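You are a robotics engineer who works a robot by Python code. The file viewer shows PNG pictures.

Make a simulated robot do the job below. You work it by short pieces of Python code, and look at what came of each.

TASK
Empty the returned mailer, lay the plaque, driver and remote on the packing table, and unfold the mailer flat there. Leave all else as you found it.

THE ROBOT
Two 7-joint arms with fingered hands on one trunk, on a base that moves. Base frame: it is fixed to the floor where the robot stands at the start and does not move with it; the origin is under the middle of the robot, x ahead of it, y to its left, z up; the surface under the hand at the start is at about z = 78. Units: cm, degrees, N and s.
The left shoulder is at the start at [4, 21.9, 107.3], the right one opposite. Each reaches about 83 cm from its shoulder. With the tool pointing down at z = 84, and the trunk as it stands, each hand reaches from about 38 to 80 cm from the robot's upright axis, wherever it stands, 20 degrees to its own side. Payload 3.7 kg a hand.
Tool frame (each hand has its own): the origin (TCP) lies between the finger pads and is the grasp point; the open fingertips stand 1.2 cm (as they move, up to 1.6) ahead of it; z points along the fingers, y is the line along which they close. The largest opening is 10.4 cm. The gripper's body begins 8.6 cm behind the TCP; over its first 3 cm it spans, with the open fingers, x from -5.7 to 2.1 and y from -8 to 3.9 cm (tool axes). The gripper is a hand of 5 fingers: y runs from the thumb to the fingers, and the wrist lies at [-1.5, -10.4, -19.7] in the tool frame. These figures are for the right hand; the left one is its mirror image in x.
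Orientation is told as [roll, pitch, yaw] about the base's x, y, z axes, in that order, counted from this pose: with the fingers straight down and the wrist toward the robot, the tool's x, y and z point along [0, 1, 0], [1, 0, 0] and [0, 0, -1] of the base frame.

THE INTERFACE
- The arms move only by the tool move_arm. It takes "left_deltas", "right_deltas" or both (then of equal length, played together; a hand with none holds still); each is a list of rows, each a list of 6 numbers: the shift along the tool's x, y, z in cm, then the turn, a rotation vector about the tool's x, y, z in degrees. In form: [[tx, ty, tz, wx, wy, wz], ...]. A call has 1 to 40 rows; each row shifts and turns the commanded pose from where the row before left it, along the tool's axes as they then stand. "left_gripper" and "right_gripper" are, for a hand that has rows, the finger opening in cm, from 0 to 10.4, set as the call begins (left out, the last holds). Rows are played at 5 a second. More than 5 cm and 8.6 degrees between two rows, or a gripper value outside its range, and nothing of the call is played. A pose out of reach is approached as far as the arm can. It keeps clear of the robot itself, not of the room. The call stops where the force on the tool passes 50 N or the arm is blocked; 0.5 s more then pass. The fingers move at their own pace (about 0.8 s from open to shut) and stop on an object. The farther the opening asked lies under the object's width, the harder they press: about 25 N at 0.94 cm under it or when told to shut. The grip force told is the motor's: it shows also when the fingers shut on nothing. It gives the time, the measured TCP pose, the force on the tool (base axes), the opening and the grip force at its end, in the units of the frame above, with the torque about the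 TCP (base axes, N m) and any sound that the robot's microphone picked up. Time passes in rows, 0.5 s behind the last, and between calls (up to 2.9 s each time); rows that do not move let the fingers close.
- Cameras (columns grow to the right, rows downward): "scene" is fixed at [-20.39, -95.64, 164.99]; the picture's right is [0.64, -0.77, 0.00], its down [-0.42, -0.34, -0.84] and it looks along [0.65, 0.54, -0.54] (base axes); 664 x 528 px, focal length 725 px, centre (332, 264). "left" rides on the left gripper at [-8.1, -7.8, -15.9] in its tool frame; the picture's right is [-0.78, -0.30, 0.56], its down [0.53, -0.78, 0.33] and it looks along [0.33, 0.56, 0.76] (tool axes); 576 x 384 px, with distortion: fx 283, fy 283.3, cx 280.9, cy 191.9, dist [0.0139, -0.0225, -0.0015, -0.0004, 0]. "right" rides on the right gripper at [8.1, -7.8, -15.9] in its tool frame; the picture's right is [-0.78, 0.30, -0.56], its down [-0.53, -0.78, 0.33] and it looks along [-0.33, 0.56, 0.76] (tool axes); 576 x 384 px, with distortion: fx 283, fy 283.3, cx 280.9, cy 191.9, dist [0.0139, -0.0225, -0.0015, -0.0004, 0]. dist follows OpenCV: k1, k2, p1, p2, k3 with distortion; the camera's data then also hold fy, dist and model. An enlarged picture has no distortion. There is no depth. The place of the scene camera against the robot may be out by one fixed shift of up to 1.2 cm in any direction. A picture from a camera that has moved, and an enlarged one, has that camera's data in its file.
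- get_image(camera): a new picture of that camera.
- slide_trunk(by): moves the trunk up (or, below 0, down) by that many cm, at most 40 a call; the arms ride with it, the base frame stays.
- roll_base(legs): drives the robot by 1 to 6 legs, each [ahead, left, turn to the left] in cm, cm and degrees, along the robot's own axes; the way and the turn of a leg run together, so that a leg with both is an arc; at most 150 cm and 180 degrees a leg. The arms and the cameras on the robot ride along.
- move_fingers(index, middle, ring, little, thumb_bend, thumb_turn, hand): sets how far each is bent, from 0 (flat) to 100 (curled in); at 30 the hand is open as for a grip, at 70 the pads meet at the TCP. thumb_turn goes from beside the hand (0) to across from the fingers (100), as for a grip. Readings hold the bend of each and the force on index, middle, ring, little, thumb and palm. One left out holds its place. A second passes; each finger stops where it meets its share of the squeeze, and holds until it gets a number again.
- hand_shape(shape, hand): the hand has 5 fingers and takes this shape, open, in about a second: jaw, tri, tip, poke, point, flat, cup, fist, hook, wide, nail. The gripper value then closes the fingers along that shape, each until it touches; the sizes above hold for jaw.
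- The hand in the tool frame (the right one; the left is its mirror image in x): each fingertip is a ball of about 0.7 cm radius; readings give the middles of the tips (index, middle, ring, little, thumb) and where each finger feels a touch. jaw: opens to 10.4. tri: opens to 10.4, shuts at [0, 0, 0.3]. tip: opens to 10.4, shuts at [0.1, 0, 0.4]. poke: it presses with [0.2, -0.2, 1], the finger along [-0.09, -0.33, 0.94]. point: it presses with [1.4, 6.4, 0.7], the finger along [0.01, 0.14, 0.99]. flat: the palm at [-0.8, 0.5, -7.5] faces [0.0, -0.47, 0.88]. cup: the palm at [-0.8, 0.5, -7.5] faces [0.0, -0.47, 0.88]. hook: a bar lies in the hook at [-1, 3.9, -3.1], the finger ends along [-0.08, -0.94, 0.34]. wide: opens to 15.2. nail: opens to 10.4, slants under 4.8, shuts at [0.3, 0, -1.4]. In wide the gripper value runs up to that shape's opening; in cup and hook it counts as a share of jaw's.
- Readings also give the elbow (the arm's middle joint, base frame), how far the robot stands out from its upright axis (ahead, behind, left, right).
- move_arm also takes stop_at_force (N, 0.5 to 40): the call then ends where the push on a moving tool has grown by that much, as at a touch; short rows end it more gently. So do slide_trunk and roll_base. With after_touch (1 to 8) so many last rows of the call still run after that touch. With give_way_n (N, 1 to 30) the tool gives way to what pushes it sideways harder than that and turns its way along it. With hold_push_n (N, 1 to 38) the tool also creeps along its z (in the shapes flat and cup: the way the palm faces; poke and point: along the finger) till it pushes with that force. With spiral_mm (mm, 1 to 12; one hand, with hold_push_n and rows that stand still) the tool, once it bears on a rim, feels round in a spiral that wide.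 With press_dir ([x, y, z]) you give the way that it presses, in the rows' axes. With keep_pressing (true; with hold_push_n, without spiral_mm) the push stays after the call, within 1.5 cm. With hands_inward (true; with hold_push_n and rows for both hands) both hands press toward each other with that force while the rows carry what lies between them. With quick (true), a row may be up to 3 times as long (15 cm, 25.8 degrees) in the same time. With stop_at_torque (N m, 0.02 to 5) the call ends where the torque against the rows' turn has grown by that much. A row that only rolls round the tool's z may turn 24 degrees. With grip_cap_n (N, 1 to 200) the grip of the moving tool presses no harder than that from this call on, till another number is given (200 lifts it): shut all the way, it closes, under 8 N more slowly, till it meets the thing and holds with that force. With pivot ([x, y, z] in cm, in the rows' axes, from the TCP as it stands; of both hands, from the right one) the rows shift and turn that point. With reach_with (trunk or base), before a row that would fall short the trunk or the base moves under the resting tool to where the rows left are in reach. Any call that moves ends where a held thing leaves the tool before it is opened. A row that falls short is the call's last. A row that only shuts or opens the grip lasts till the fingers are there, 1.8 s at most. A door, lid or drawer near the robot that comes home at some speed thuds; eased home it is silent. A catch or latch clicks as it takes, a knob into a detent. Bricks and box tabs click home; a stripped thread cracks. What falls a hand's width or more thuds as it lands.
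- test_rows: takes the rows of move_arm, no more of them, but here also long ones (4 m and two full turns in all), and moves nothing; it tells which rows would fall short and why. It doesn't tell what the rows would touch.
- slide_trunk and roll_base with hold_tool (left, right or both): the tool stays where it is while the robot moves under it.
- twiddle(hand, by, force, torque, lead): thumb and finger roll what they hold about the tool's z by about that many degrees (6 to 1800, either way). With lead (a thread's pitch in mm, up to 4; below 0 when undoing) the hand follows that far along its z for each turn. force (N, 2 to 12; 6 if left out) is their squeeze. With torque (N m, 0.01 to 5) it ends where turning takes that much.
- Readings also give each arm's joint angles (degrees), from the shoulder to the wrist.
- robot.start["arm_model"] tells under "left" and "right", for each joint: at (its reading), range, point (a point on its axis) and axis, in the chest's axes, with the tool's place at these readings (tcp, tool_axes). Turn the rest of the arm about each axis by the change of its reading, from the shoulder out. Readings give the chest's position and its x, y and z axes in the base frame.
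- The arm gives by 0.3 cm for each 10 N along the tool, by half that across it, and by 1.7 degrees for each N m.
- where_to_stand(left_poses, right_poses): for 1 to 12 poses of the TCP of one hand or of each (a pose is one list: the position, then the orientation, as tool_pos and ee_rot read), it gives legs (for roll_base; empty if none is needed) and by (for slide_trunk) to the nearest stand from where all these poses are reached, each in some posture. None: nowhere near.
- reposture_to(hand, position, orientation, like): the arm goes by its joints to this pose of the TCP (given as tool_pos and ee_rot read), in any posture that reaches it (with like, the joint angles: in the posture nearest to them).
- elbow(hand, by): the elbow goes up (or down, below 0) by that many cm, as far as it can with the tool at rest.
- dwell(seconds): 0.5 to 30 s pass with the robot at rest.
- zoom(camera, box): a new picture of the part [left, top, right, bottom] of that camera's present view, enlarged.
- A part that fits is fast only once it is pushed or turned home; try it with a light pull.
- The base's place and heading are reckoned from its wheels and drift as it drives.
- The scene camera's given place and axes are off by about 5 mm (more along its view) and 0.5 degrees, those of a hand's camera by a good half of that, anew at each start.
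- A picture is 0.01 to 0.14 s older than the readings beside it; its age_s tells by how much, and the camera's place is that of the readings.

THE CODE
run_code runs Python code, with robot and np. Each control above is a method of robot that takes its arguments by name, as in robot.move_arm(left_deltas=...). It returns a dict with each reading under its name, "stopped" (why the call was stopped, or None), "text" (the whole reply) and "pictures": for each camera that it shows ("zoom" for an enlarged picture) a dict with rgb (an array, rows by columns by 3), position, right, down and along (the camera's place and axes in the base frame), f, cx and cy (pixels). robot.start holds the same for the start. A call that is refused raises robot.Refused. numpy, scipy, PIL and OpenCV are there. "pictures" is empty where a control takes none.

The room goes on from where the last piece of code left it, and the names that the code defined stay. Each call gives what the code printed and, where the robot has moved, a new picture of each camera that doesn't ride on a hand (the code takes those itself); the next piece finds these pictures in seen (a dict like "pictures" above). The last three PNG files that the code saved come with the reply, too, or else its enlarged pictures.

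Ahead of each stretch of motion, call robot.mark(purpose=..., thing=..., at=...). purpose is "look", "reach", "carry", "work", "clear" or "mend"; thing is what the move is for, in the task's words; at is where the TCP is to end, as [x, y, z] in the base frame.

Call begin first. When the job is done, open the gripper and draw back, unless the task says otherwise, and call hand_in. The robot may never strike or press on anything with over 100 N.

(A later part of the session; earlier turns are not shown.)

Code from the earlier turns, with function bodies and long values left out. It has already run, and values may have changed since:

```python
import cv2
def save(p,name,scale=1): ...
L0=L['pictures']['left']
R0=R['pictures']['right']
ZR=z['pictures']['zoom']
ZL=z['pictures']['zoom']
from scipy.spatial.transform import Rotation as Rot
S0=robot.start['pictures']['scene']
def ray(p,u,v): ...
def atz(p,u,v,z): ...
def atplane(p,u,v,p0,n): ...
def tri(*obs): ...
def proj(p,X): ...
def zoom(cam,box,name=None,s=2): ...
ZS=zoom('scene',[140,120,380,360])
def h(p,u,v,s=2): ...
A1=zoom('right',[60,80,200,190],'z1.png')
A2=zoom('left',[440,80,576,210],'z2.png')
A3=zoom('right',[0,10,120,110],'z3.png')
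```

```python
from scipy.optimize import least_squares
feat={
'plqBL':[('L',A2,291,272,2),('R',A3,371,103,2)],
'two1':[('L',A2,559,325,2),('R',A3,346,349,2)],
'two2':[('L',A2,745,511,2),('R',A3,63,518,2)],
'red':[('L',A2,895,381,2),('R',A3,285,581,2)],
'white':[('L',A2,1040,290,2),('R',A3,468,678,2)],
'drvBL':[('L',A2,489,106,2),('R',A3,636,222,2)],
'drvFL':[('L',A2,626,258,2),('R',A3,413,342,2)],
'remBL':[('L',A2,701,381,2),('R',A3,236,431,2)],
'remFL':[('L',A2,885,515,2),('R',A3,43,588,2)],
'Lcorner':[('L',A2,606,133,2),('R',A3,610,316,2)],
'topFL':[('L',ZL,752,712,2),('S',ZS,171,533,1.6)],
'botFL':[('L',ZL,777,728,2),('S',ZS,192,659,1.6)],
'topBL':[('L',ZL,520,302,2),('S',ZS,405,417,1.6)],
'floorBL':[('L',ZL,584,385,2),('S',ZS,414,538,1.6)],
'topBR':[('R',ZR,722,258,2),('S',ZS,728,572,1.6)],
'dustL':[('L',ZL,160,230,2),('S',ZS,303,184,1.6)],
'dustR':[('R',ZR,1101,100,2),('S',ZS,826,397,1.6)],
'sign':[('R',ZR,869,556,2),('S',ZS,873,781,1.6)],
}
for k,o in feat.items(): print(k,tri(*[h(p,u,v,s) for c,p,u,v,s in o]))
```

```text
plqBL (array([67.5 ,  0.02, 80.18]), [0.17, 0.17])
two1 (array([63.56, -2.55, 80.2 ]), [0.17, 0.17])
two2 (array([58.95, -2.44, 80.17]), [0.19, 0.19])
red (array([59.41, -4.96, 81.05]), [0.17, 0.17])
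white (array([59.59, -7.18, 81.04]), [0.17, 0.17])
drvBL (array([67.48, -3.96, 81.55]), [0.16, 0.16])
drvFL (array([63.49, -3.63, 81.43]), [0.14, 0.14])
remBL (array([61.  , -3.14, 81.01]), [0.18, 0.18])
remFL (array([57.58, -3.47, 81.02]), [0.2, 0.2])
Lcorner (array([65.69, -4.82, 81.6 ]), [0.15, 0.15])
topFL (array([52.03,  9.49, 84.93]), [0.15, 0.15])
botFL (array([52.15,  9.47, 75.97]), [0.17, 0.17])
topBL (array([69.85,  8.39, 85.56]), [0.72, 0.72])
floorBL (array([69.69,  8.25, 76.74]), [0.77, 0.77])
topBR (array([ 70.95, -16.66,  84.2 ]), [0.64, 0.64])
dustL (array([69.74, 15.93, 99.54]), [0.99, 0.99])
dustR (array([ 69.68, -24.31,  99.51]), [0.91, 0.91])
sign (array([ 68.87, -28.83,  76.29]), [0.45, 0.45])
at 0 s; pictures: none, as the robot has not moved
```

```python
for z in (20,45,60,75,90,105,120):
    X=atz(S0,350,483,z); print(z,X,proj(R0,X)*2)
zoom('scene',[200,380,460,528],'z1.png',1.5)
zp=80.18
print('plaque',atz(*h(A2,680,692),zp),atz(*h(A1,326,578),zp),atz(*h(A1,714,170),zp),atz(*h(A3,371,103),zp),atz(*h(A2,291,272),zp))
print('remote',[atz(*h(p,u,v),81.03) for p,u,v in [(A3,43,588),(A3,236,431),(A1,309,206),(A1,176,355)]])
print('driver',[atz(*h(p,u,v),81.5) for p,u,v in [(A3,413,342),(A3,636,222),(A1,706,148),(A1,553,281)]])
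print('floor/back',atz(*h(A3,272,2),79.2),atz(*h(A3,595,236),79.2),atz(*h(A1,735,156),79.2),atz(*h(A2,2,418),79.2),atz(*h(A2,480,123),79.2))
for z in (85.5,86,86.5):
  print('right strip',z,atz(*h(A1,240,703),z),atz(*h(A1,295,732),z),atz(*h(ZR,697,241),z),atz(*h(ZR,722,258),z))
print('bot FR',atz(*h(ZR,379,722),78.9),'bot FL',atz(*h(ZL,777,728),78.9))
zoom('right',[55,165,115,225],'z2.png')
zoom('left',[415,255,485,305],'z3.png')
```

```text
20 [ 78.59 -19.98  20.  ] [[292.81 399.17]]
45 [ 61.52 -33.03  45.  ] [[357.15 506.76]]
60 [ 51.28 -40.85  60.  ] [[424.22 619.09]]
75 [ 41.04 -48.68  75.  ] [[542.94 816.84]]
90 [ 30.8  -56.51  90.  ] [[ 779.52 1156.05]]
105 [ 20.56 -64.34 105.  ] [[-29975.99 -60846.14]]
120 [ 10.32 -72.16 120.  ] [[ 721036.95 1102096.35]]
plaque [56.99  0.08 80.18] [ 56.46 -14.6   80.18] [ 67.1  -14.77  80.18] [67.3  -0.01 80.18] [67.69 -0.03 80.18]
remote [array([57.36, -3.48, 81.03]), array([60.79, -3.16, 81.03]), array([ 61.4 , -11.  ,  81.03]), array([ 58.01, -11.26,  81.03])]
driver [array([63.27, -3.68, 81.5 ]), array([67.33, -3.95, 81.5 ]), array([ 66.45, -14.71,  81.5 ]), array([ 62.41, -14.38,  81.5 ])]
floor/back [68.53  2.44 79.2 ] [68.35 -2.54 79.2 ] [ 68.35 -14.67  79.2 ] [69.03  5.9  79.2 ] [68.82 -4.56 79.2 ]
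right strip 85.5 [ 52.34 -15.97  85.5 ] [ 52.35 -16.65  85.5 ] [ 70.49 -15.87  85.5 ] [ 70.58 -16.89  85.5 ]
right strip 86 [ 52.18 -16.07  86.  ] [ 52.18 -16.74  86.  ] [ 70.01 -15.97  86.  ] [ 70.09 -16.98  86.  ]
right strip 86.5 [ 52.01 -16.17  86.5 ] [ 52.02 -16.83  86.5 ] [ 69.52 -16.07  86.5 ] [ 69.6  -17.06  86.5 ]
bot FR [ 51.33 -17.06  78.9 ] bot FL [52.02  9.27 78.9 ]
at 0 s; pictures: z1.png, z2.png, z3.png
```

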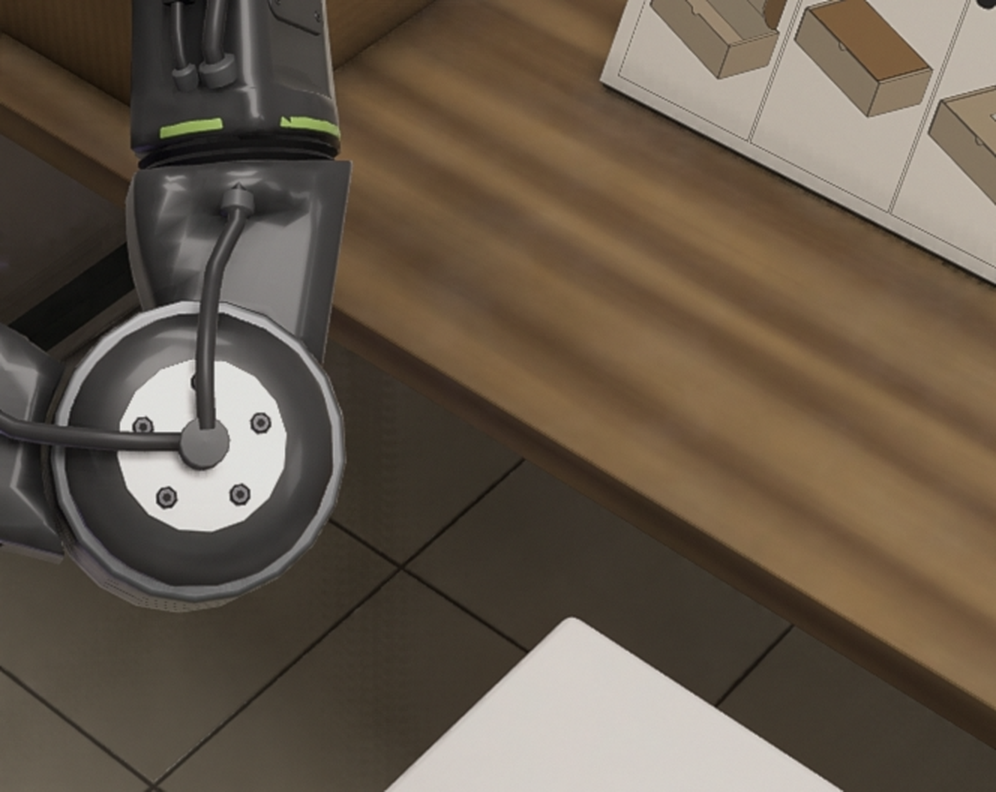

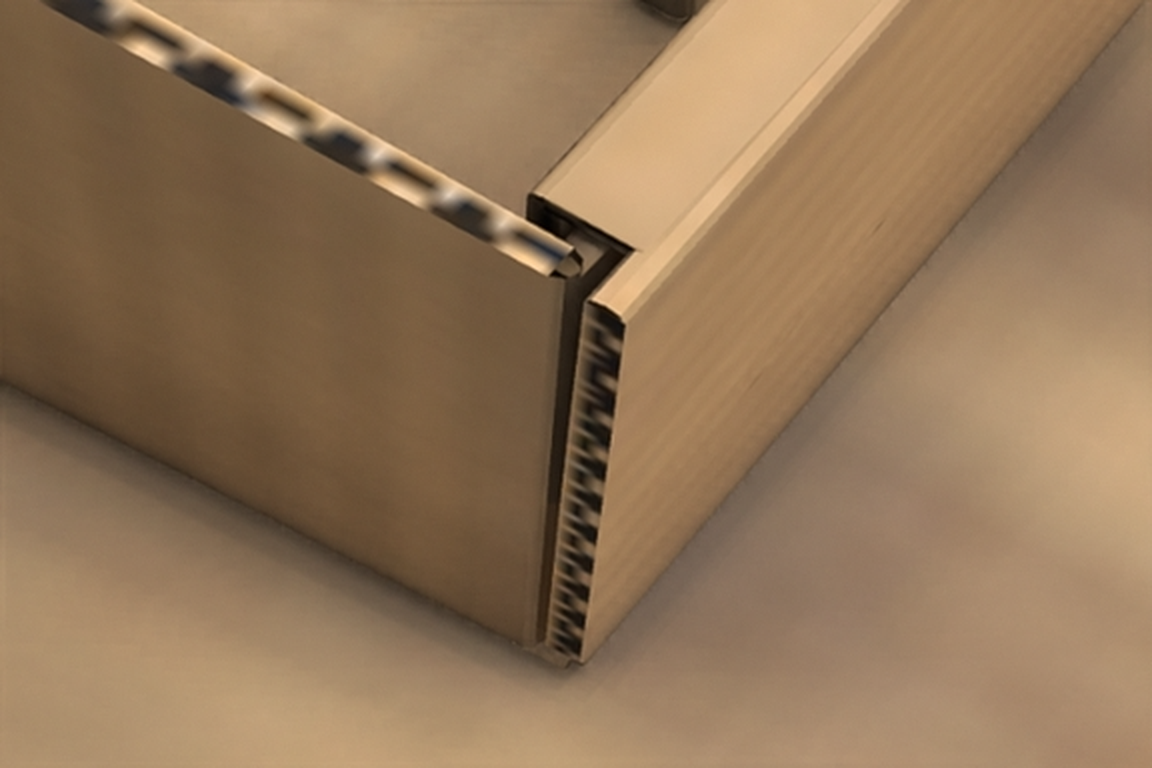

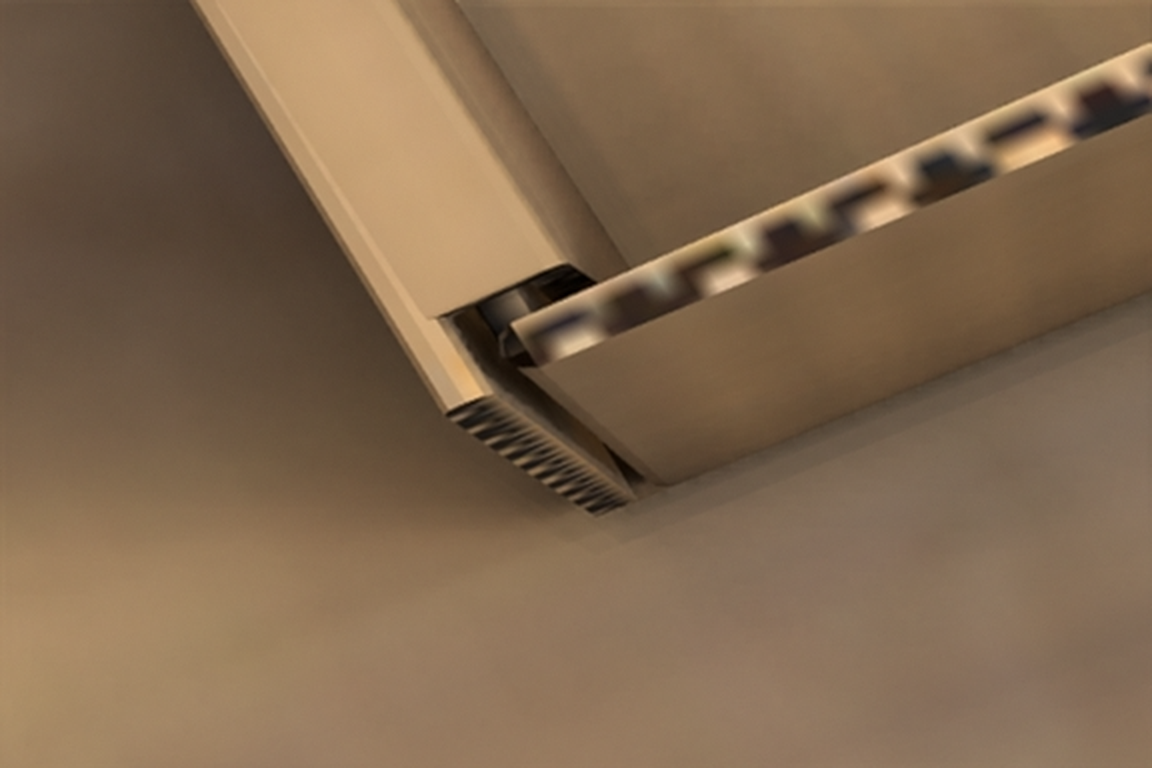

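```python
for X in ([41,-48.7,0],[41,-48.7,40],[30.8,-56.5,0],[30.8,-56.5,40],[36,-52.6,0],[36,-52.6,50]): print(X,proj(R0,X)*2)
RB=np.array([[0,1,0],[1,0,0],[0,0,-1.]]).T
def RM(rpy): return Rot.from_euler('xyz',rpy,degrees=True).as_matrix()@RB
def RPY(R): return Rot.from_matrix(R@RB.T).as_euler('xyz',degrees=True)
last=robot.start
CMD={s:(np.array(last[s+'_tool_pos'],float),RM(last[s+'_ee_rot'])) for s in('left','right')}
def sync(s):
    CMD[s]=(np.array(last[s+'_tool_pos'],float),RM(last[s+'_ee_rot']))
def rows_of(start,poses):
    p,R=start;rows=[]
    for q,Q in poses:
        rows.append([float(v) for v in np.r_[R.T@(q-p),Rot.from_matrix(R.T@Q).as_rotvec(degrees=True)]]);p,R=q,Q
    return rows
def asR(r):
    r=np.array(r,float); return r if r.shape==(3,3) else RM(r)
def path(start,wps,v=4.0,w=7.5,n=None,blend=4.0,ease=True):
    """rounded polyline through waypoints [(pos,rpy)], resampled in rows"""
    P=[start]+[(np.array(p,float),asR(r)) for p,r in wps]
    ps=[];qs=[];T=[]
    dt=0.02
    for (a,A),(b,B) in zip(P[:-1],P[1:]):
        rv=Rot.from_matrix(A.T@B).as_rotvec()
        d=max(np.linalg.norm(b-a)/v,np.degrees(np.linalg.norm(rv))/w,1e-3)
        m=max(int(round(d/dt)),1)
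        for i in range(m):
            ps.append(a+(b-a)*i/m);qs.append(Rot.from_matrix(A@Rot.from_rotvec(rv*i/m).as_matrix()).as_quat())
    ps.append(P[-1][0]);qs.append(Rot.from_matrix(P[-1][1]).as_quat())
    ps=np.array(ps);qs=np.array(qs)
    for i in range(1,len(qs)):
        if qs[i]@qs[i-1]<0: qs[i]*=-1
    k=max(int(blend/v/dt*2),1) if ease else 1
    X=np.c_[ps,qs]; X=np.r_[np.repeat(X[:1],k-1,0),X,np.repeat(X[-1:],k-1,0)]
    X=np.stack([np.convolve(X[:,j],np.ones(k)/k,'valid') for j in range(7)],1)
    N=n or max(int(np.ceil((len(X)-1)*dt)),1)
    idx=np.round(np.linspace(0,len(X)-1,N+1)[1:]).astype(int)
    return [(X[i,:3],Rot.from_quat(X[i,3:]).as_matrix()) for i in idx]
def show(r,hands=('left','right')):
    print('t',r['t'],'stopped',r['stopped'])
    for s in hands:
        print(s,'pos',r[s+'_tool_pos'],'rot',r[s+'_ee_rot'],'F',r[s+'_force'],'T',r[s+'_ft_torque'],'open',r[s+'_opening'],'grip',r[s+'_grip_force'])
        print('   bend',r[s+'_bend'],'ff',r[s+'_finger forces'],'elbow',r[s+'_elbow'],'q',r[s+'_joint angles'])
    known=('left_','right_','t:','trunk travel','robot x','stands out','chest ')
    ex=[l for l in r['text'].split('\n') if l.strip() and (not l.startswith(known) or 'touch' in l.split(':')[0])]
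    if ex: print('   TEXT',ex)
    print('   out',r['stands out'],'chest',r['chest position'])
def play(left=None,right=None,lg=None,rg=None,quiet=False,**kw):
    global last
    a={}
    if left is not None and right is not None:
        n=max(len(left),len(right)); left=list(left)+[left[-1]]*(n-len(left)); right=list(right)+[right[-1]]*(n-len(right))
    for s,ps,g in(('left',left,lg),('right',right,rg)):
        if ps is not None:
            a[s+'_deltas']=rows_of(CMD[s],ps)
            if g is not None: a[s+'_gripper']=g
    r=robot.move_arm(**a,**kw); last=r
    for s,ps in(('left',left),('right',right)):
        if ps is not None:
            if r['stopped'] or any(k in kw for k in('hold_push_n','give_way_n')): sync(s)
            else: CMD[s]=ps[-1]
    if not quiet: show(r,[s for s,ps in(('left',left),('right',right)) if ps is not None])
    return r
def go(s,wps,g=None,v=4.0,w=7.5,n=None,blend=4.0,ease=True,hold=0,**kw):
    ps=path(CMD[s],wps,v,w,n,blend,ease); ps=ps+[ps[-1]]*hold
    return play(**{s:ps,s[0]+'g':g},**kw)
def test(s,wps,start=None):
    ps=[(np.array(p,float),asR(r)) for p,r in wps]
    r=robot.test_rows(**{s+'_deltas':rows_of(start or CMD[s],ps)})
    print(r['text'][:900]); return r
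def tips(s,r=None):
    r=r or last
    return np.array(r[s+'_tool_pos'])+np.array(r[s+'_fingertips'])@RM(r[s+'_ee_rot']).T
def pic(c,name=None,s=2):
    p=robot.get_image(camera=c)['pictures'][c]
    if name: save(p,name,s)
    return p
r=test('right',[([57,-12,97],[0,0,60]),([59.4,-7.2,90],[0,0,94.7]),([59.4,-7.2,81],[0,0,94.7]),([59.4,-7.2,93],[0,0,94.7]),([54,-40,93],[0,0,20]),([55,-62,80],[0,0,-10])])
print(r.keys())
```

```text
[41, -48.7, 0] [[305.12 704.58]]
[41, -48.7, 40] [[379.26 740.08]]
[30.8, -56.5, 0] [[316.02 788.72]]
[30.8, -56.5, 40] [[399.15 866.85]]
[36, -52.6, 0] [[310.75 745.45]]
[36, -52.6, 50] [[422.47 824.9 ]]
every row is in reach
right fingertips at the last pose, as now bent (base frame): [[60.6, -62.4, 79.9], [60.4, -64.1, 79.8], [60.1, -65.8, 80.2], [59.7, -67.2, 82.1], [49.0, -61.0, 79.9]]
dict_keys(['stopped', 'text', 'every row is in reach', 'right fingertips at the last pose, as now bent (base frame)', 'pictures'])
at 0 s; pictures: scene
```

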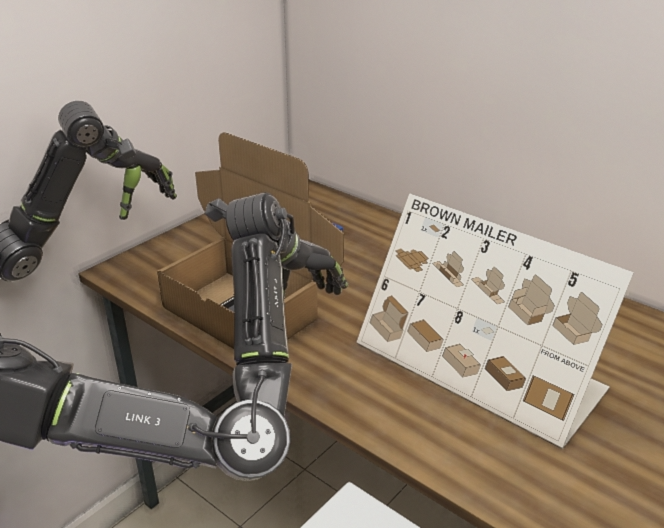

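```python
robot.mark(purpose='reach',thing='remote',at=[59.2,-7.3,80.9])
r=go('right',[([58.5,-10,94],[0,0,85]),([59.2,-7.3,89.5],[0,0,94.8])],g=9.6)
R1=pic('right','r.png'); L1=pic('left','l.png')
print(r['right_fingertips'])
```

```text
t 3.5 stopped None
right pos [59.11, -7.21, 89.53] rot [0.2, 0.1, 95.0] F [0.0, 0.0, 0.9] T [0.02, -0.02, 0.02] open 9.65 grip 0.1
   bend [32.0, 33.0, 33.0, 34.0, 33.0, 98.0] ff [0.0, 0.0, 0.0, 0.0, 0.0, 0.0] elbow [35.12, -26.89, 100.77] q [75.7, 11.2, -42.8, 47.4, 82.6, -95.6, -64.7]
   TEXT ["right joints allow a turn about the tool's z of: [190.0, -10.0]"]
   out [66.7, 39.3, 33.9, 34.4] chest [0.38, 0.1, 107.15]
[[0.59, 5.56, 0.43], [-1.12, 5.44, 0.47], [-2.76, 5.55, 0.04], [-4.31, 5.28, -1.76], [-0.02, -5.54, 0.28]]
at 4 s; pictures: scene, r.png, l.png
```

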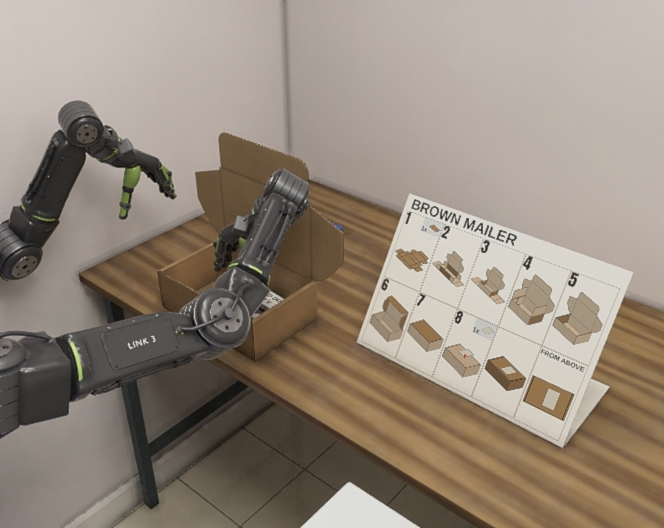

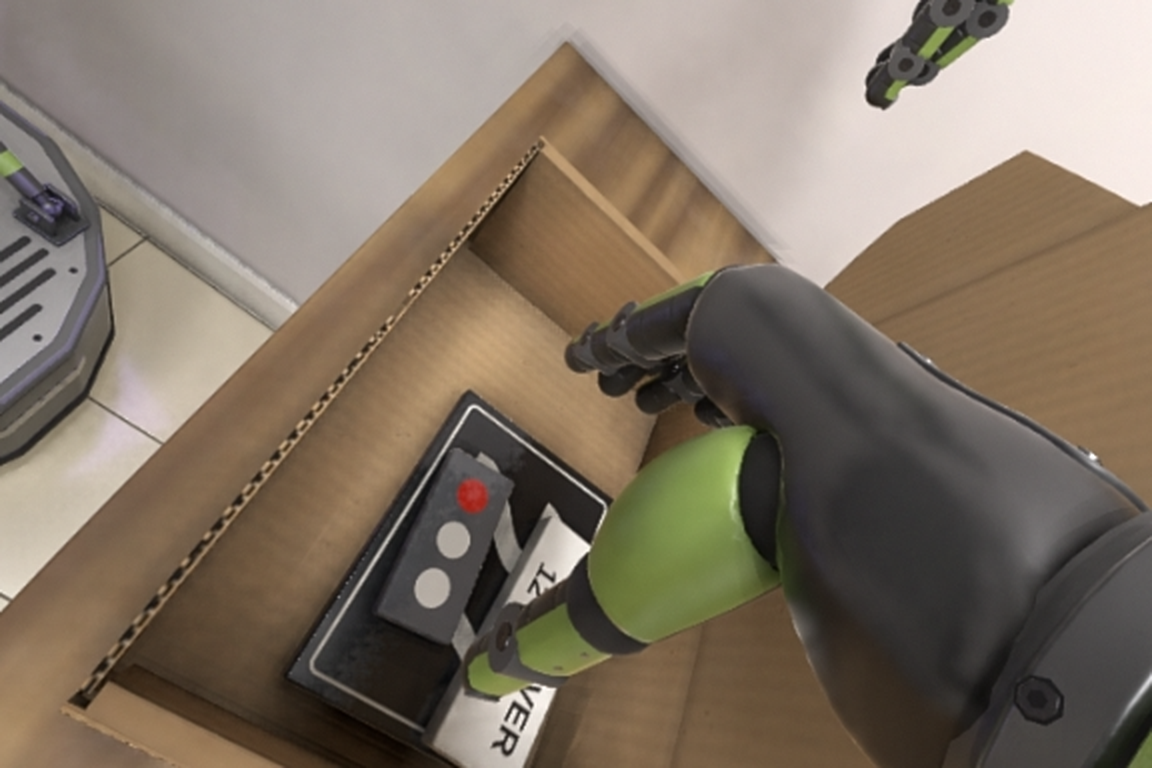

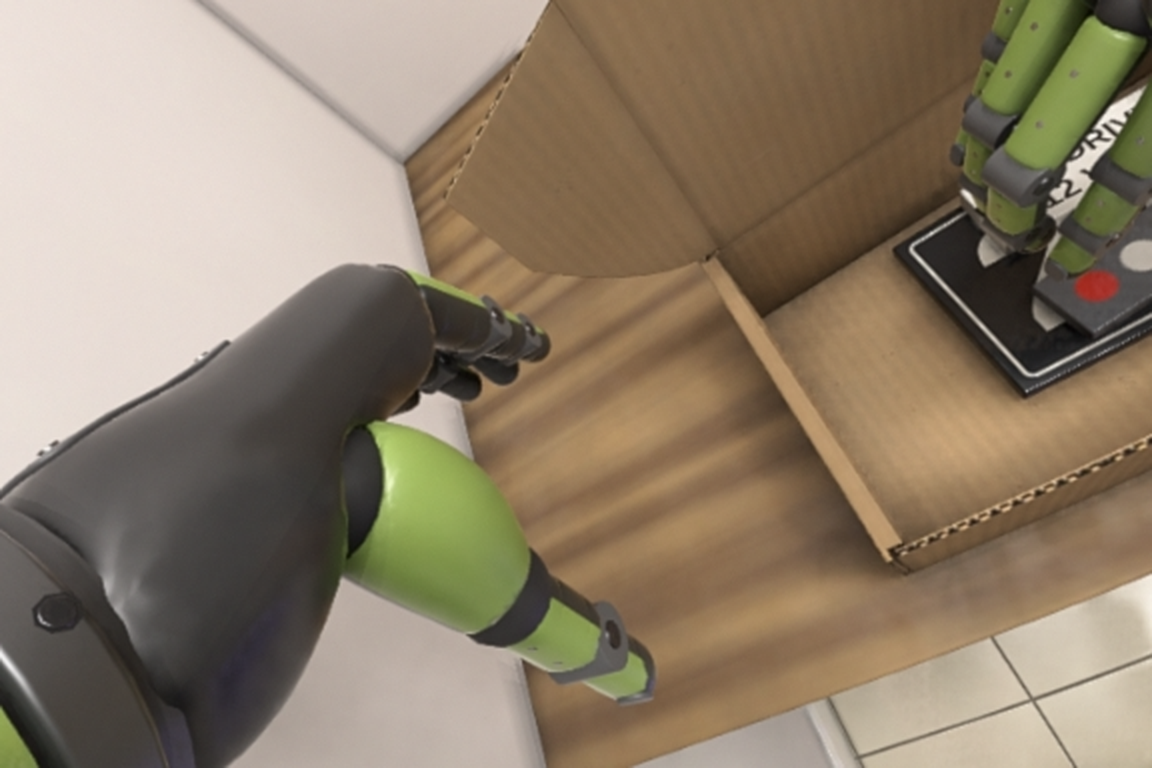

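```python
B1=zoom('right',[130,185,320,384],'z1.png')
B2=zoom('right',[200,10,360,140],'z2.png')
B3=zoom('right',[10,290,150,384],'z3.png')
```

```text
at 4 s; pictures: z1.png, z2.png, z3.png
```

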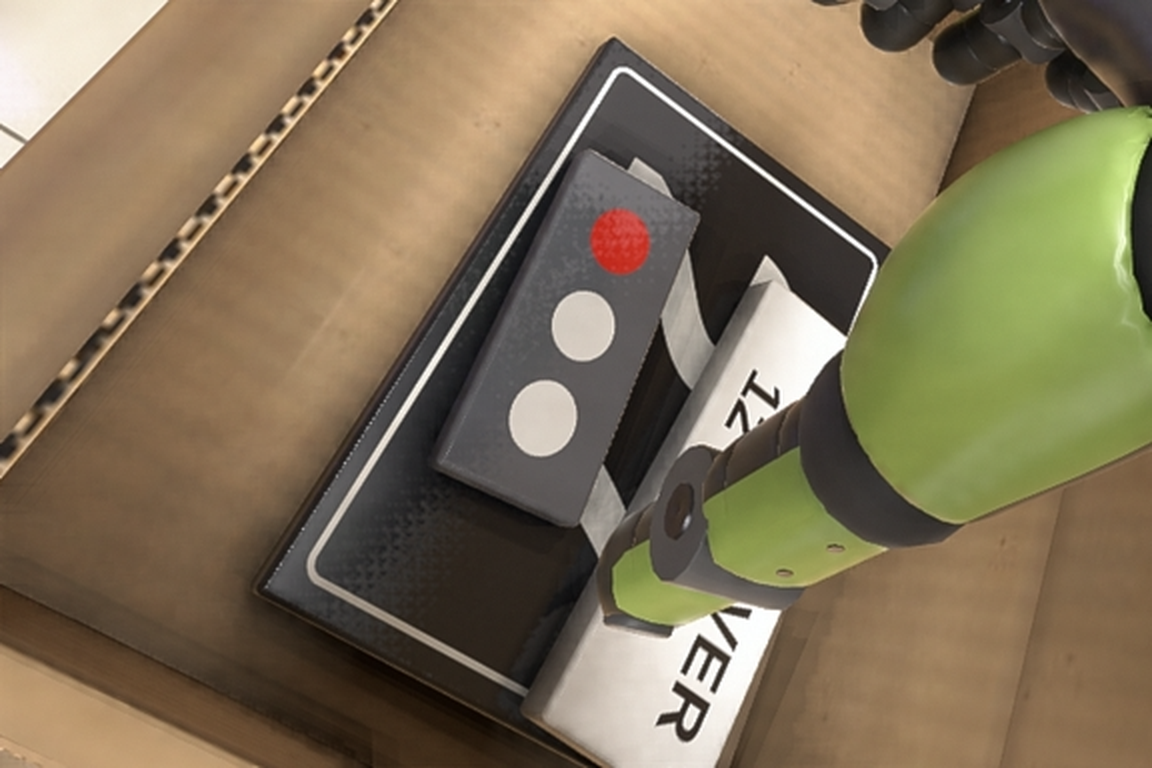

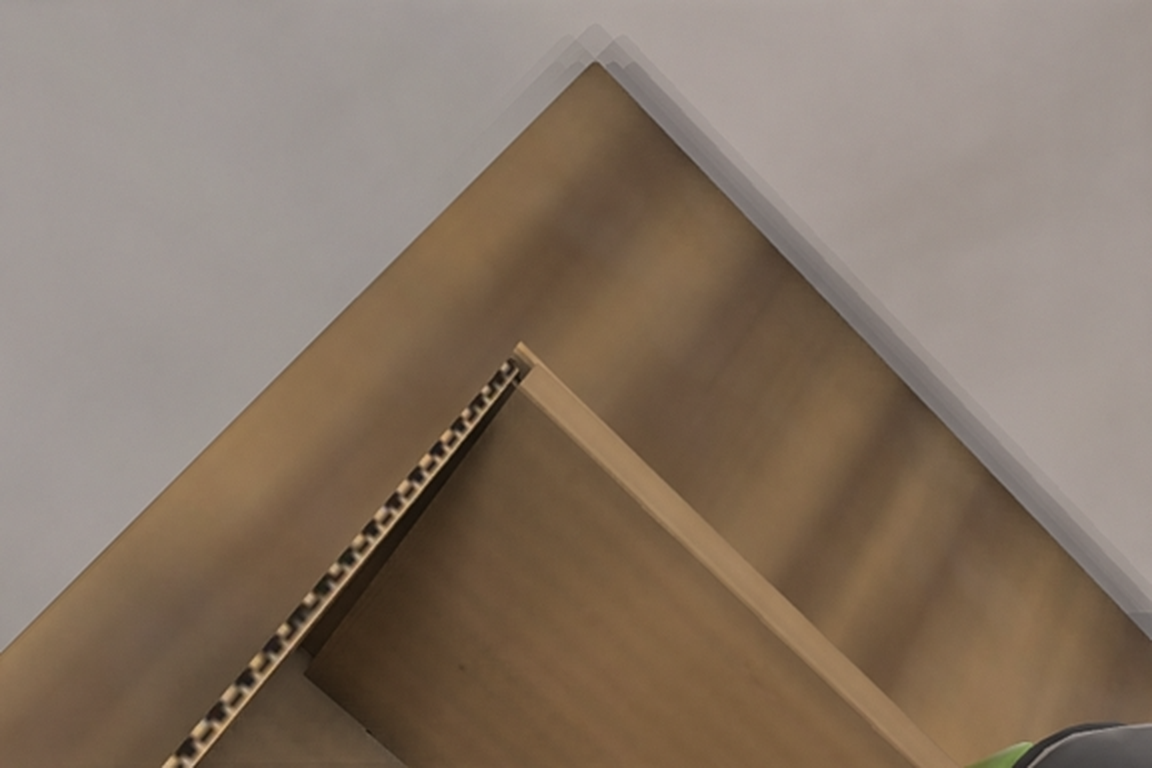

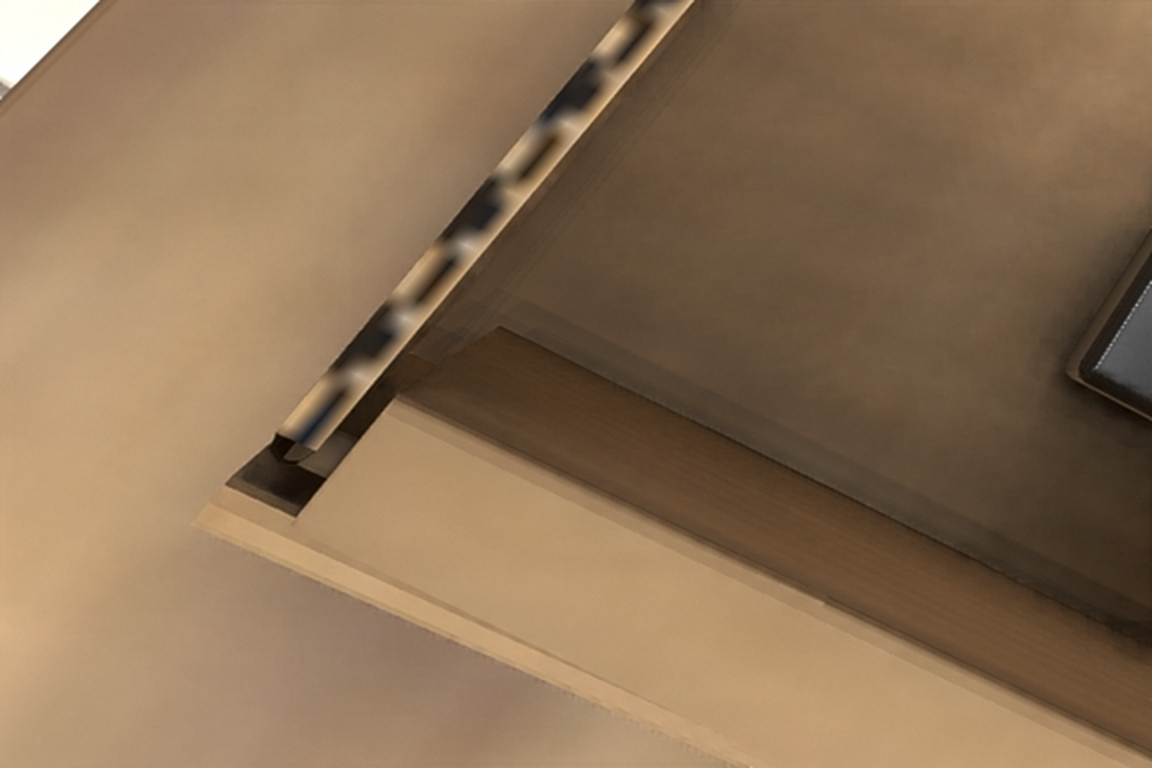

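```python
C1=zoom('scene',[60,200,260,380]); 
feat['two1'].append(('R',B1,766,255,2));feat['two2'].append(('R',B1,635,157,2))
feat['red'].append(('R',B1,620,241,2));feat['white'].append(('R',B1,583,326,2))
feat['white2']=[('R',B1,543,418,2),('R',A1,124,212,2)]
feat['remBL'].append(('R',B1,700,212,2));feat['remFL'].append(('R',B1,587,149,2))
feat['remFR']=[('R',B1,437,468,2),('R',A1,176,355,2)]
feat['remBR']=[('R',B1,573,527,2),('R',A1,309,206,2)]
feat['plqFL']=[('R',B1,614,37,2),('L',A2,680,692,2)]
feat['plqFR']=[('R',B1,260,592,2),('R',A1,326,578,2)]
feat['drvFL'].append(('R',B1,773,279,2))
feat['stripRFi']=[('R',B3,396,396,2),('R',A1,240,703,2)]
feat['stripRFo']=[('R',B3,296,519,2),('R',A1,295,732,2)]
feat['topFL']=[('L',ZL,750,713,2),('S',C1,519,332,1.6),('R',B2,520,342,2)]
feat['tblFL']=[('S',C1,149,346,1.6),('R',B2,596,62,2)]
feat['dustL'].append(('R',R1,1025,151,2))
def corr(p,x):
    """x: shift (3, camera axes), rotvec (3, deg, camera axes)"""
    q=dict(p);C=np.stack([p['right'],p['down'],p['along']],1)
    q['position']=np.array(p['position'])+C@x[:3]
    C=C@Rot.from_rotvec(x[3:],degrees=True).as_matrix()
    q['right'],q['down'],q['along']=C.T
    return q
def BA(feat,extra=None,sp=0.8):
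    names=list(feat);X0=[tri(*[h(p,u,v,s) for c,p,u,v,s in feat[k]])[0] for k in names]
    ci={'L':0,'R':1,'S':2}
    def res(x):
        o=[];off=x[:18].reshape(3,6);X=x[18:].reshape(-1,3)
        for k,P in zip(names,X):
            for c,p,u,v,s in feat[k]:
                _,uu,vv=h(p,u,v,s);q=corr(p,off[ci[c]])
                sig=max(sp,p['f']*0.0012)
                o+=list((proj(q,P)[0]-[uu,vv])/sig)
        o+=list(off[0]/[.3,.3,.3,.3,.3,.3])+list(off[1]/[.3,.3,.3,.3,.3,.3])+list(off[2]/[.9,.9,1.2,.5,.5,.5])
        if extra: o+=extra(dict(zip(names,X)))
        return np.array(o)
    s=least_squares(res,np.r_[np.zeros(18),np.ravel(X0)],loss='soft_l1',f_scale=1.5)
    return s.x[:18].reshape(3,6),dict(zip(names,s.x[18:].reshape(-1,3))),s
def ex(P): return [(P['botFL'][2]-P['tblFL'][2])/.2,(P['sign'][2]-P['tblFL'][2])/.2,(P['floorBL'][2]-P['tblFL'][2]-.25)/.2]
OFF,PT,s=BA(feat,ex)
print(OFF,s.cost)
for k in PT: print(k,PT[k])
```

```text
[[ 0.03  0.14 -0.03 -0.02  0.26 -0.13]
 [ 0.24  0.07  0.17  0.05  0.12 -0.04]
 [-0.45 -0.76 -0.16  0.43  0.12  0.05]] 11.689458855970713
plqBL [67.62 -0.19 79.92]
two1 [63.64 -2.78 79.96]
two2 [59.   -2.67 79.95]
red [59.46 -5.2  80.84]
white [59.65 -7.44 80.84]
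drvBL [67.6  -4.2  81.32]
drvFL [63.55 -3.86 81.21]
remBL [61.05 -3.36 80.8 ]
remFL [57.61 -3.69 80.8 ]
Lcorner [65.79 -5.07 81.37]
topFL [51.68  9.25 87.6 ]
botFL [51.84  9.15 78.6 ]
topBL [68.89  8.15 87.63]
floorBL [68.94  7.93 78.99]
topBR [ 69.26 -17.47  87.01]
dustL [ 69.    15.64 100.92]
dustR [ 69.24 -24.31 100.8 ]
sign [ 67.93 -28.87  78.65]
white2 [59.88 -9.63 80.77]
remFR [ 58.3  -11.55  80.8 ]
remBR [ 61.7  -11.24  80.75]
plqFL [56.84 -0.09 79.9 ]
plqFR [ 56.75 -14.87  79.85]
stripRFi [ 51.87 -16.67  87.35]
stripRFo [ 51.85 -17.34  87.46]
tblFL [48.35 33.71 78.61]
at 4 s; pictures: 030_zoom.png
```

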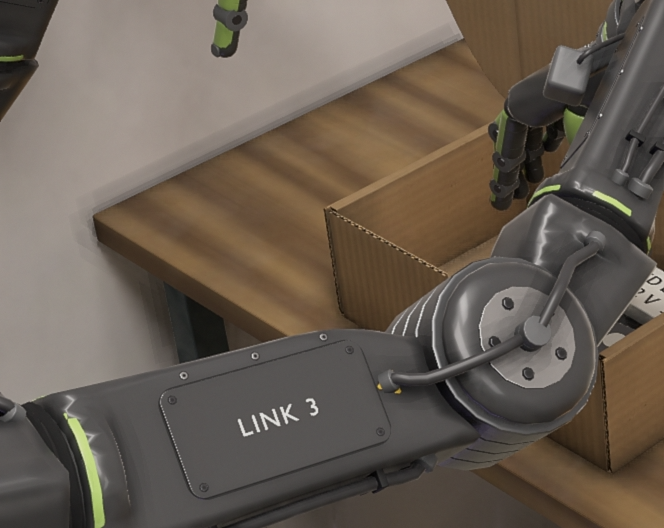

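```python
ci={'left':0,'right':1,'scene':2}
_pic=pic;_zoom=zoom
def pic(c,name=None,s=2): return corr(_pic(c,name,s),OFF[ci[c]])
def zoom(c,box,name=None,s=2): return corr(_zoom(c,box,name,s),OFF[ci[c]])
def tilt(rpy,rv): return RM(rpy)@Rot.from_rotvec(rv,degrees=True).as_matrix()
Rg=tilt([0,0,95],[-0.9,0,0])
robot.mark(purpose='reach',thing='remote',at=[59.45,-7.46,81.0])
go('right',[([59.45,-7.46,82.0],Rg)],v=3,blend=2,quiet=True)
r=go('right',[([59.45,-7.46,80.75],Rg)],v=0.25,ease=False,stop_at_force=2)
print(tips('right'))
```

```text
t 6.9 stopped None
right pos [59.42, -7.48, 80.74] rot [0.0, -0.6, 94.9] F [-0.3, 0.0, -1.5] T [0.05, -0.01, -0.03] open 9.65 grip 0.1
   bend [32.0, 33.0, 33.0, 34.0, 33.0, 98.0] ff [0.1, 0.1, 0.0, 0.0, 0.0, 0.0] elbow [33.56, -26.49, 97.01] q [67.9, 10.9, -43.1, 44.7, 80.2, -89.0, -71.8]
   TEXT ["right joints allow a turn about the tool's z of: [190.0, -10.0]"]
   out [66.6, 39.3, 33.9, 34.2] chest [0.38, 0.1, 107.15]
[[ 58.36  -1.99  80.37]
 [ 60.07  -1.96  80.33]
 [ 61.7   -1.71  80.76]
 [ 63.26  -1.87  82.56]
 [ 59.91 -12.99  80.4 ]]
at 7 s; pictures: scene
```

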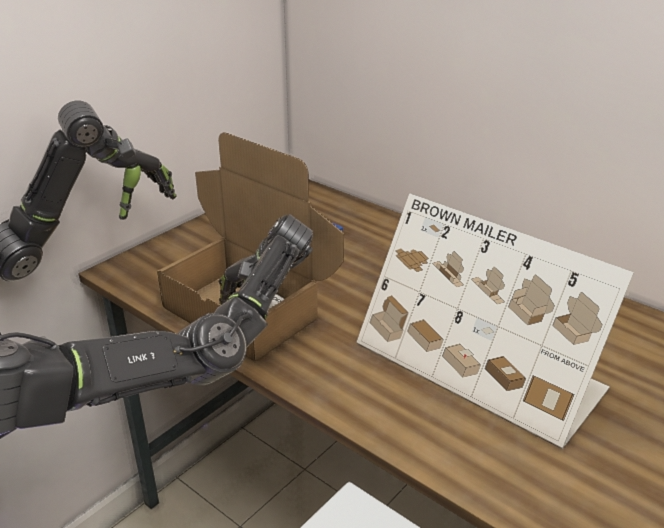

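```python
D1=zoom('right',[190,130,350,384],'z1.png')
D2=zoom('left',[480,90,576,190],'z2.png')
print(proj(D1,tips('right'))*2,proj(D2,tips('right'))*2)
print(proj(D1,[PT[k] for k in('red','white','white2','remFR','remFL')])*2)
```

```text
[[628.94 154.16]
 [676.15 193.35]
 [732.67 217.38]
 [820.89 235.87]
 [492.11 613.96]] [[ 624.85  641.32]
 [ 522.86  547.93]
 [ 416.94  459.24]
 [ 348.03  310.53]
 [1537.23    9.13]]
[[628.76 270.44]
 [600.7  354.09]
 [569.21 449.25]
 [467.83 497.88]
 [592.39 178.34]]
at 7 s; pictures: z1.png, z2.png
```

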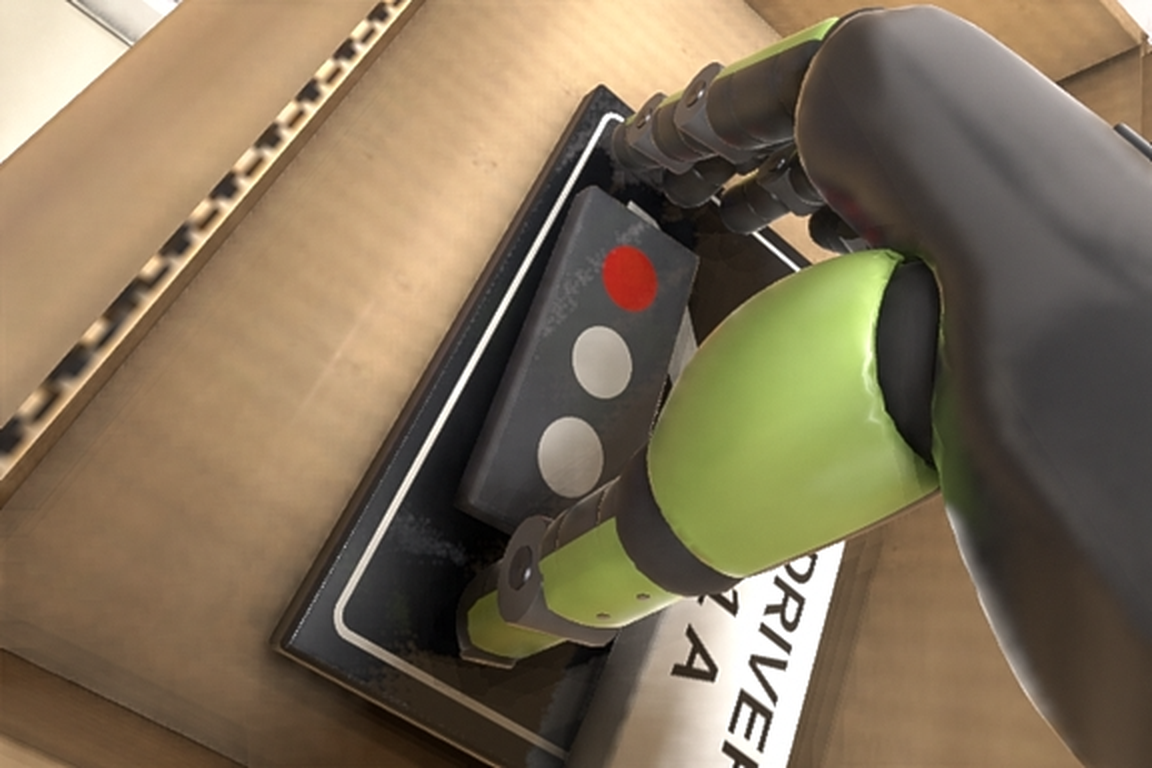

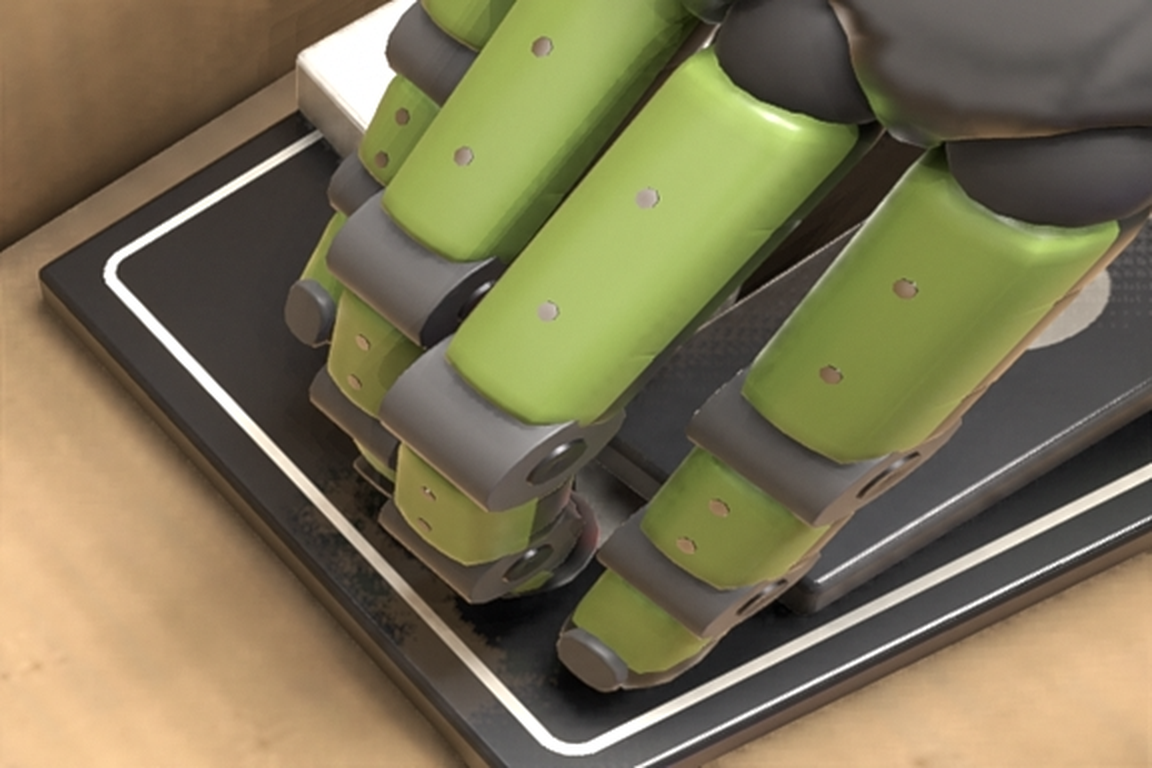

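```python
robot.mark(purpose='reach',thing='remote',at=[59.45,-7.46,80.7])
r=play(right=[(np.array([59.45,-7.46,80.7]),Rg)]*3,rg=6.8,grip_cap_n=9)
print(tips('right'))
```

```text
t 9.0 stopped None
right pos [59.21, -7.52, 80.77] rot [-0.2, -0.8, 94.9] F [0.0, 0.4, 2.7] T [0.06, 0.0, 0.02] open 7.48 grip 4.9
   bend [40.0, 41.0, 45.0, 44.0, 42.0, 99.0] ff [1.9, 2.5, 0.0, 0.1, 3.6, 0.0] elbow [33.63, -26.77, 96.52] q [67.7, 11.2, -43.0, 45.3, 80.3, -89.1, -71.8]
   TEXT ['right_touch: [[0.57, 4.16, 0.69], [-1.12, 4.11, 0.66], -, -, [-0.02, -3.88, 0.6]]', "right joints allow a turn about the tool's z of: [190.0, -10.0]"]
   out [66.5, 39.3, 34.0, 34.3] chest [0.35, 0.11, 107.15]
[[ 58.21  -3.01  80.37]
 [ 59.89  -2.92  80.47]
 [ 61.52  -3.29  80.79]
 [ 63.12  -3.    81.99]
 [ 59.59 -12.03  80.38]]
at 9 s; pictures: scene
```

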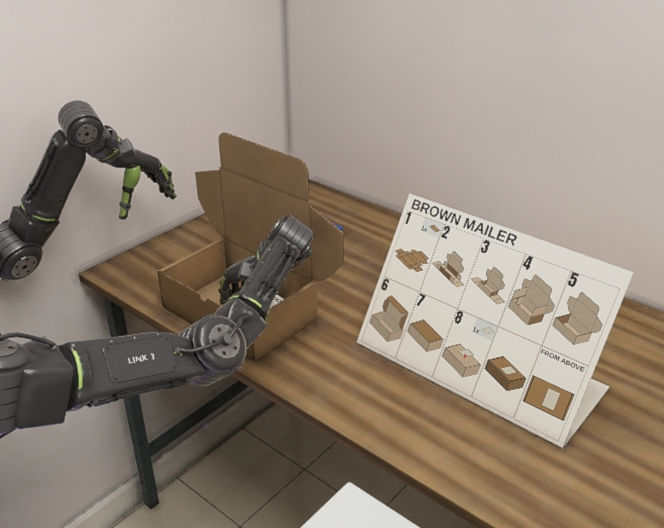

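```python
def camat(s,p,rpy):
    R=asR(rpy);m=1 if s=='right' else -1
    src=R0 if s=='right' else L0
    R_s=RM(robot.start[s+'_ee_rot']);p_s=np.array(robot.start[s+'_tool_pos'])
    q=dict(src);q['position']=np.array(p)+R@R_s.T@(src['position']-p_s)
    for k in('right','down','along'): q[k]=R@R_s.T@src[k]
    return q
for p,y in [([54,-36,94],70),([53,-42,92],60),([53,-44,90],45),([53,-44,90],90),([53,-44,90],20),([54,-44,90],0),([56,-60,90],0)]:
    c=camat('right',p,[0,0,y]);o=c['position'];X=np.array([95,-4,81]);t=(69-o[0])/(X[0]-o[0])
    print(p,y,o,proj(c,X)*2,o+t*(X-o))
r=test('right',[([59.4,-7.5,91],[0,0,95]),([56,-25,92],[0,0,90]),([53,-44,88],[0,0,90]),([53,-44,79.5],[0,0,90])])
```

```text
[54, -36, 94] 70 [ 43.54 -40.71 109.9 ] [[805.33 277.53]] [ 69.   -22.55  95.6 ]
[53, -42, 92] 60 [ 41.88 -44.83 107.9 ] [[768.61 155.07]] [ 69.   -23.98  94.17]
[53, -44, 90] 45 [ 41.53 -43.85 105.9 ] [[687.74  17.54]] [ 69.   -23.38  93.11]
[53, -44, 90] 90 [ 44.78 -52.01 105.9 ] [[917.8  363.46]] [ 69.   -28.86  93.89]
[53, -44, 90] 20 [ 42.66 -39.02 105.9 ] [[ 473.69 -173.33]] [ 69.   -21.4   93.37]
[54, -44, 90] 0 [ 45.99 -35.78 105.9 ] [[ 205.8  -309.89]] [ 69.   -20.86  94.21]
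[56, -60, 90] 0 [ 47.99 -51.78 105.9 ] [[ 199.27 -145.44]] [ 69.   -30.43  94.77]
every row is in reach
right fingertips at the last pose, as now bent (base frame): [[52.2, -39.4, 79.2], [53.9, -39.5, 79.2], [55.5, -40.0, 79.6], [57.1, -39.8, 80.8], [52.8, -48.5, 79.3]]
at 9 s; pictures: scene
```

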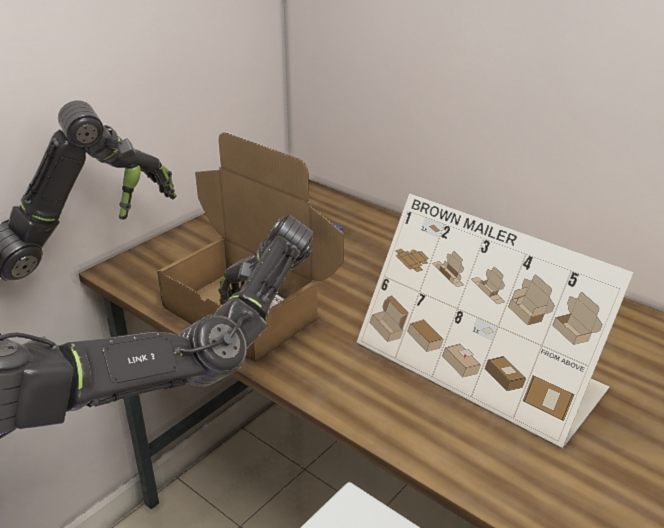

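```python
Rp=tilt([0,0,89],[-0.9,0,0])
robot.mark(purpose='carry',thing='remote',at=[52.8,-45,79.4])
r=go('right',[([59.2,-7.5,92.5],Rg),([55,-30,92],Rp),([52.8,-45,86],Rp),([52.8,-45,81],Rp)],v=4,blend=3)
R2=pic('right','r.png')
E1=zoom('right',[380,60,560,200],'z1.png')
```

```text
t 10.0 stopped stopped in row 3 (right hand): the held thing left the tool; the commanded pose is now the measured one
right pos [59.2, -7.67, 83.93] rot [-0.1, -0.9, 94.9] F [0.2, 0.0, 0.4] T [0.01, -0.02, 0.0] open 6.89 grip 0.0
   bend [44.0, 44.0, 44.0, 44.0, 44.0, 99.0] ff [0.1, 0.0, 0.0, 0.1, 0.1, 0.1] elbow [33.67, -27.41, 98.17] q [70.5, 12.4, -44.2, 47.5, 82.6, -91.1, -68.5]
   TEXT ["right joints allow a turn about the tool's z of: [190.0, -20.0]", 'stopped in row 3 (right hand): the held thing left the tool; the commanded pose is now the measured one']
   out [66.6, 39.3, 33.9, 35.0] chest [0.37, -0.0, 107.0]
at 10 s; pictures: scene, r.png, z1.png
```

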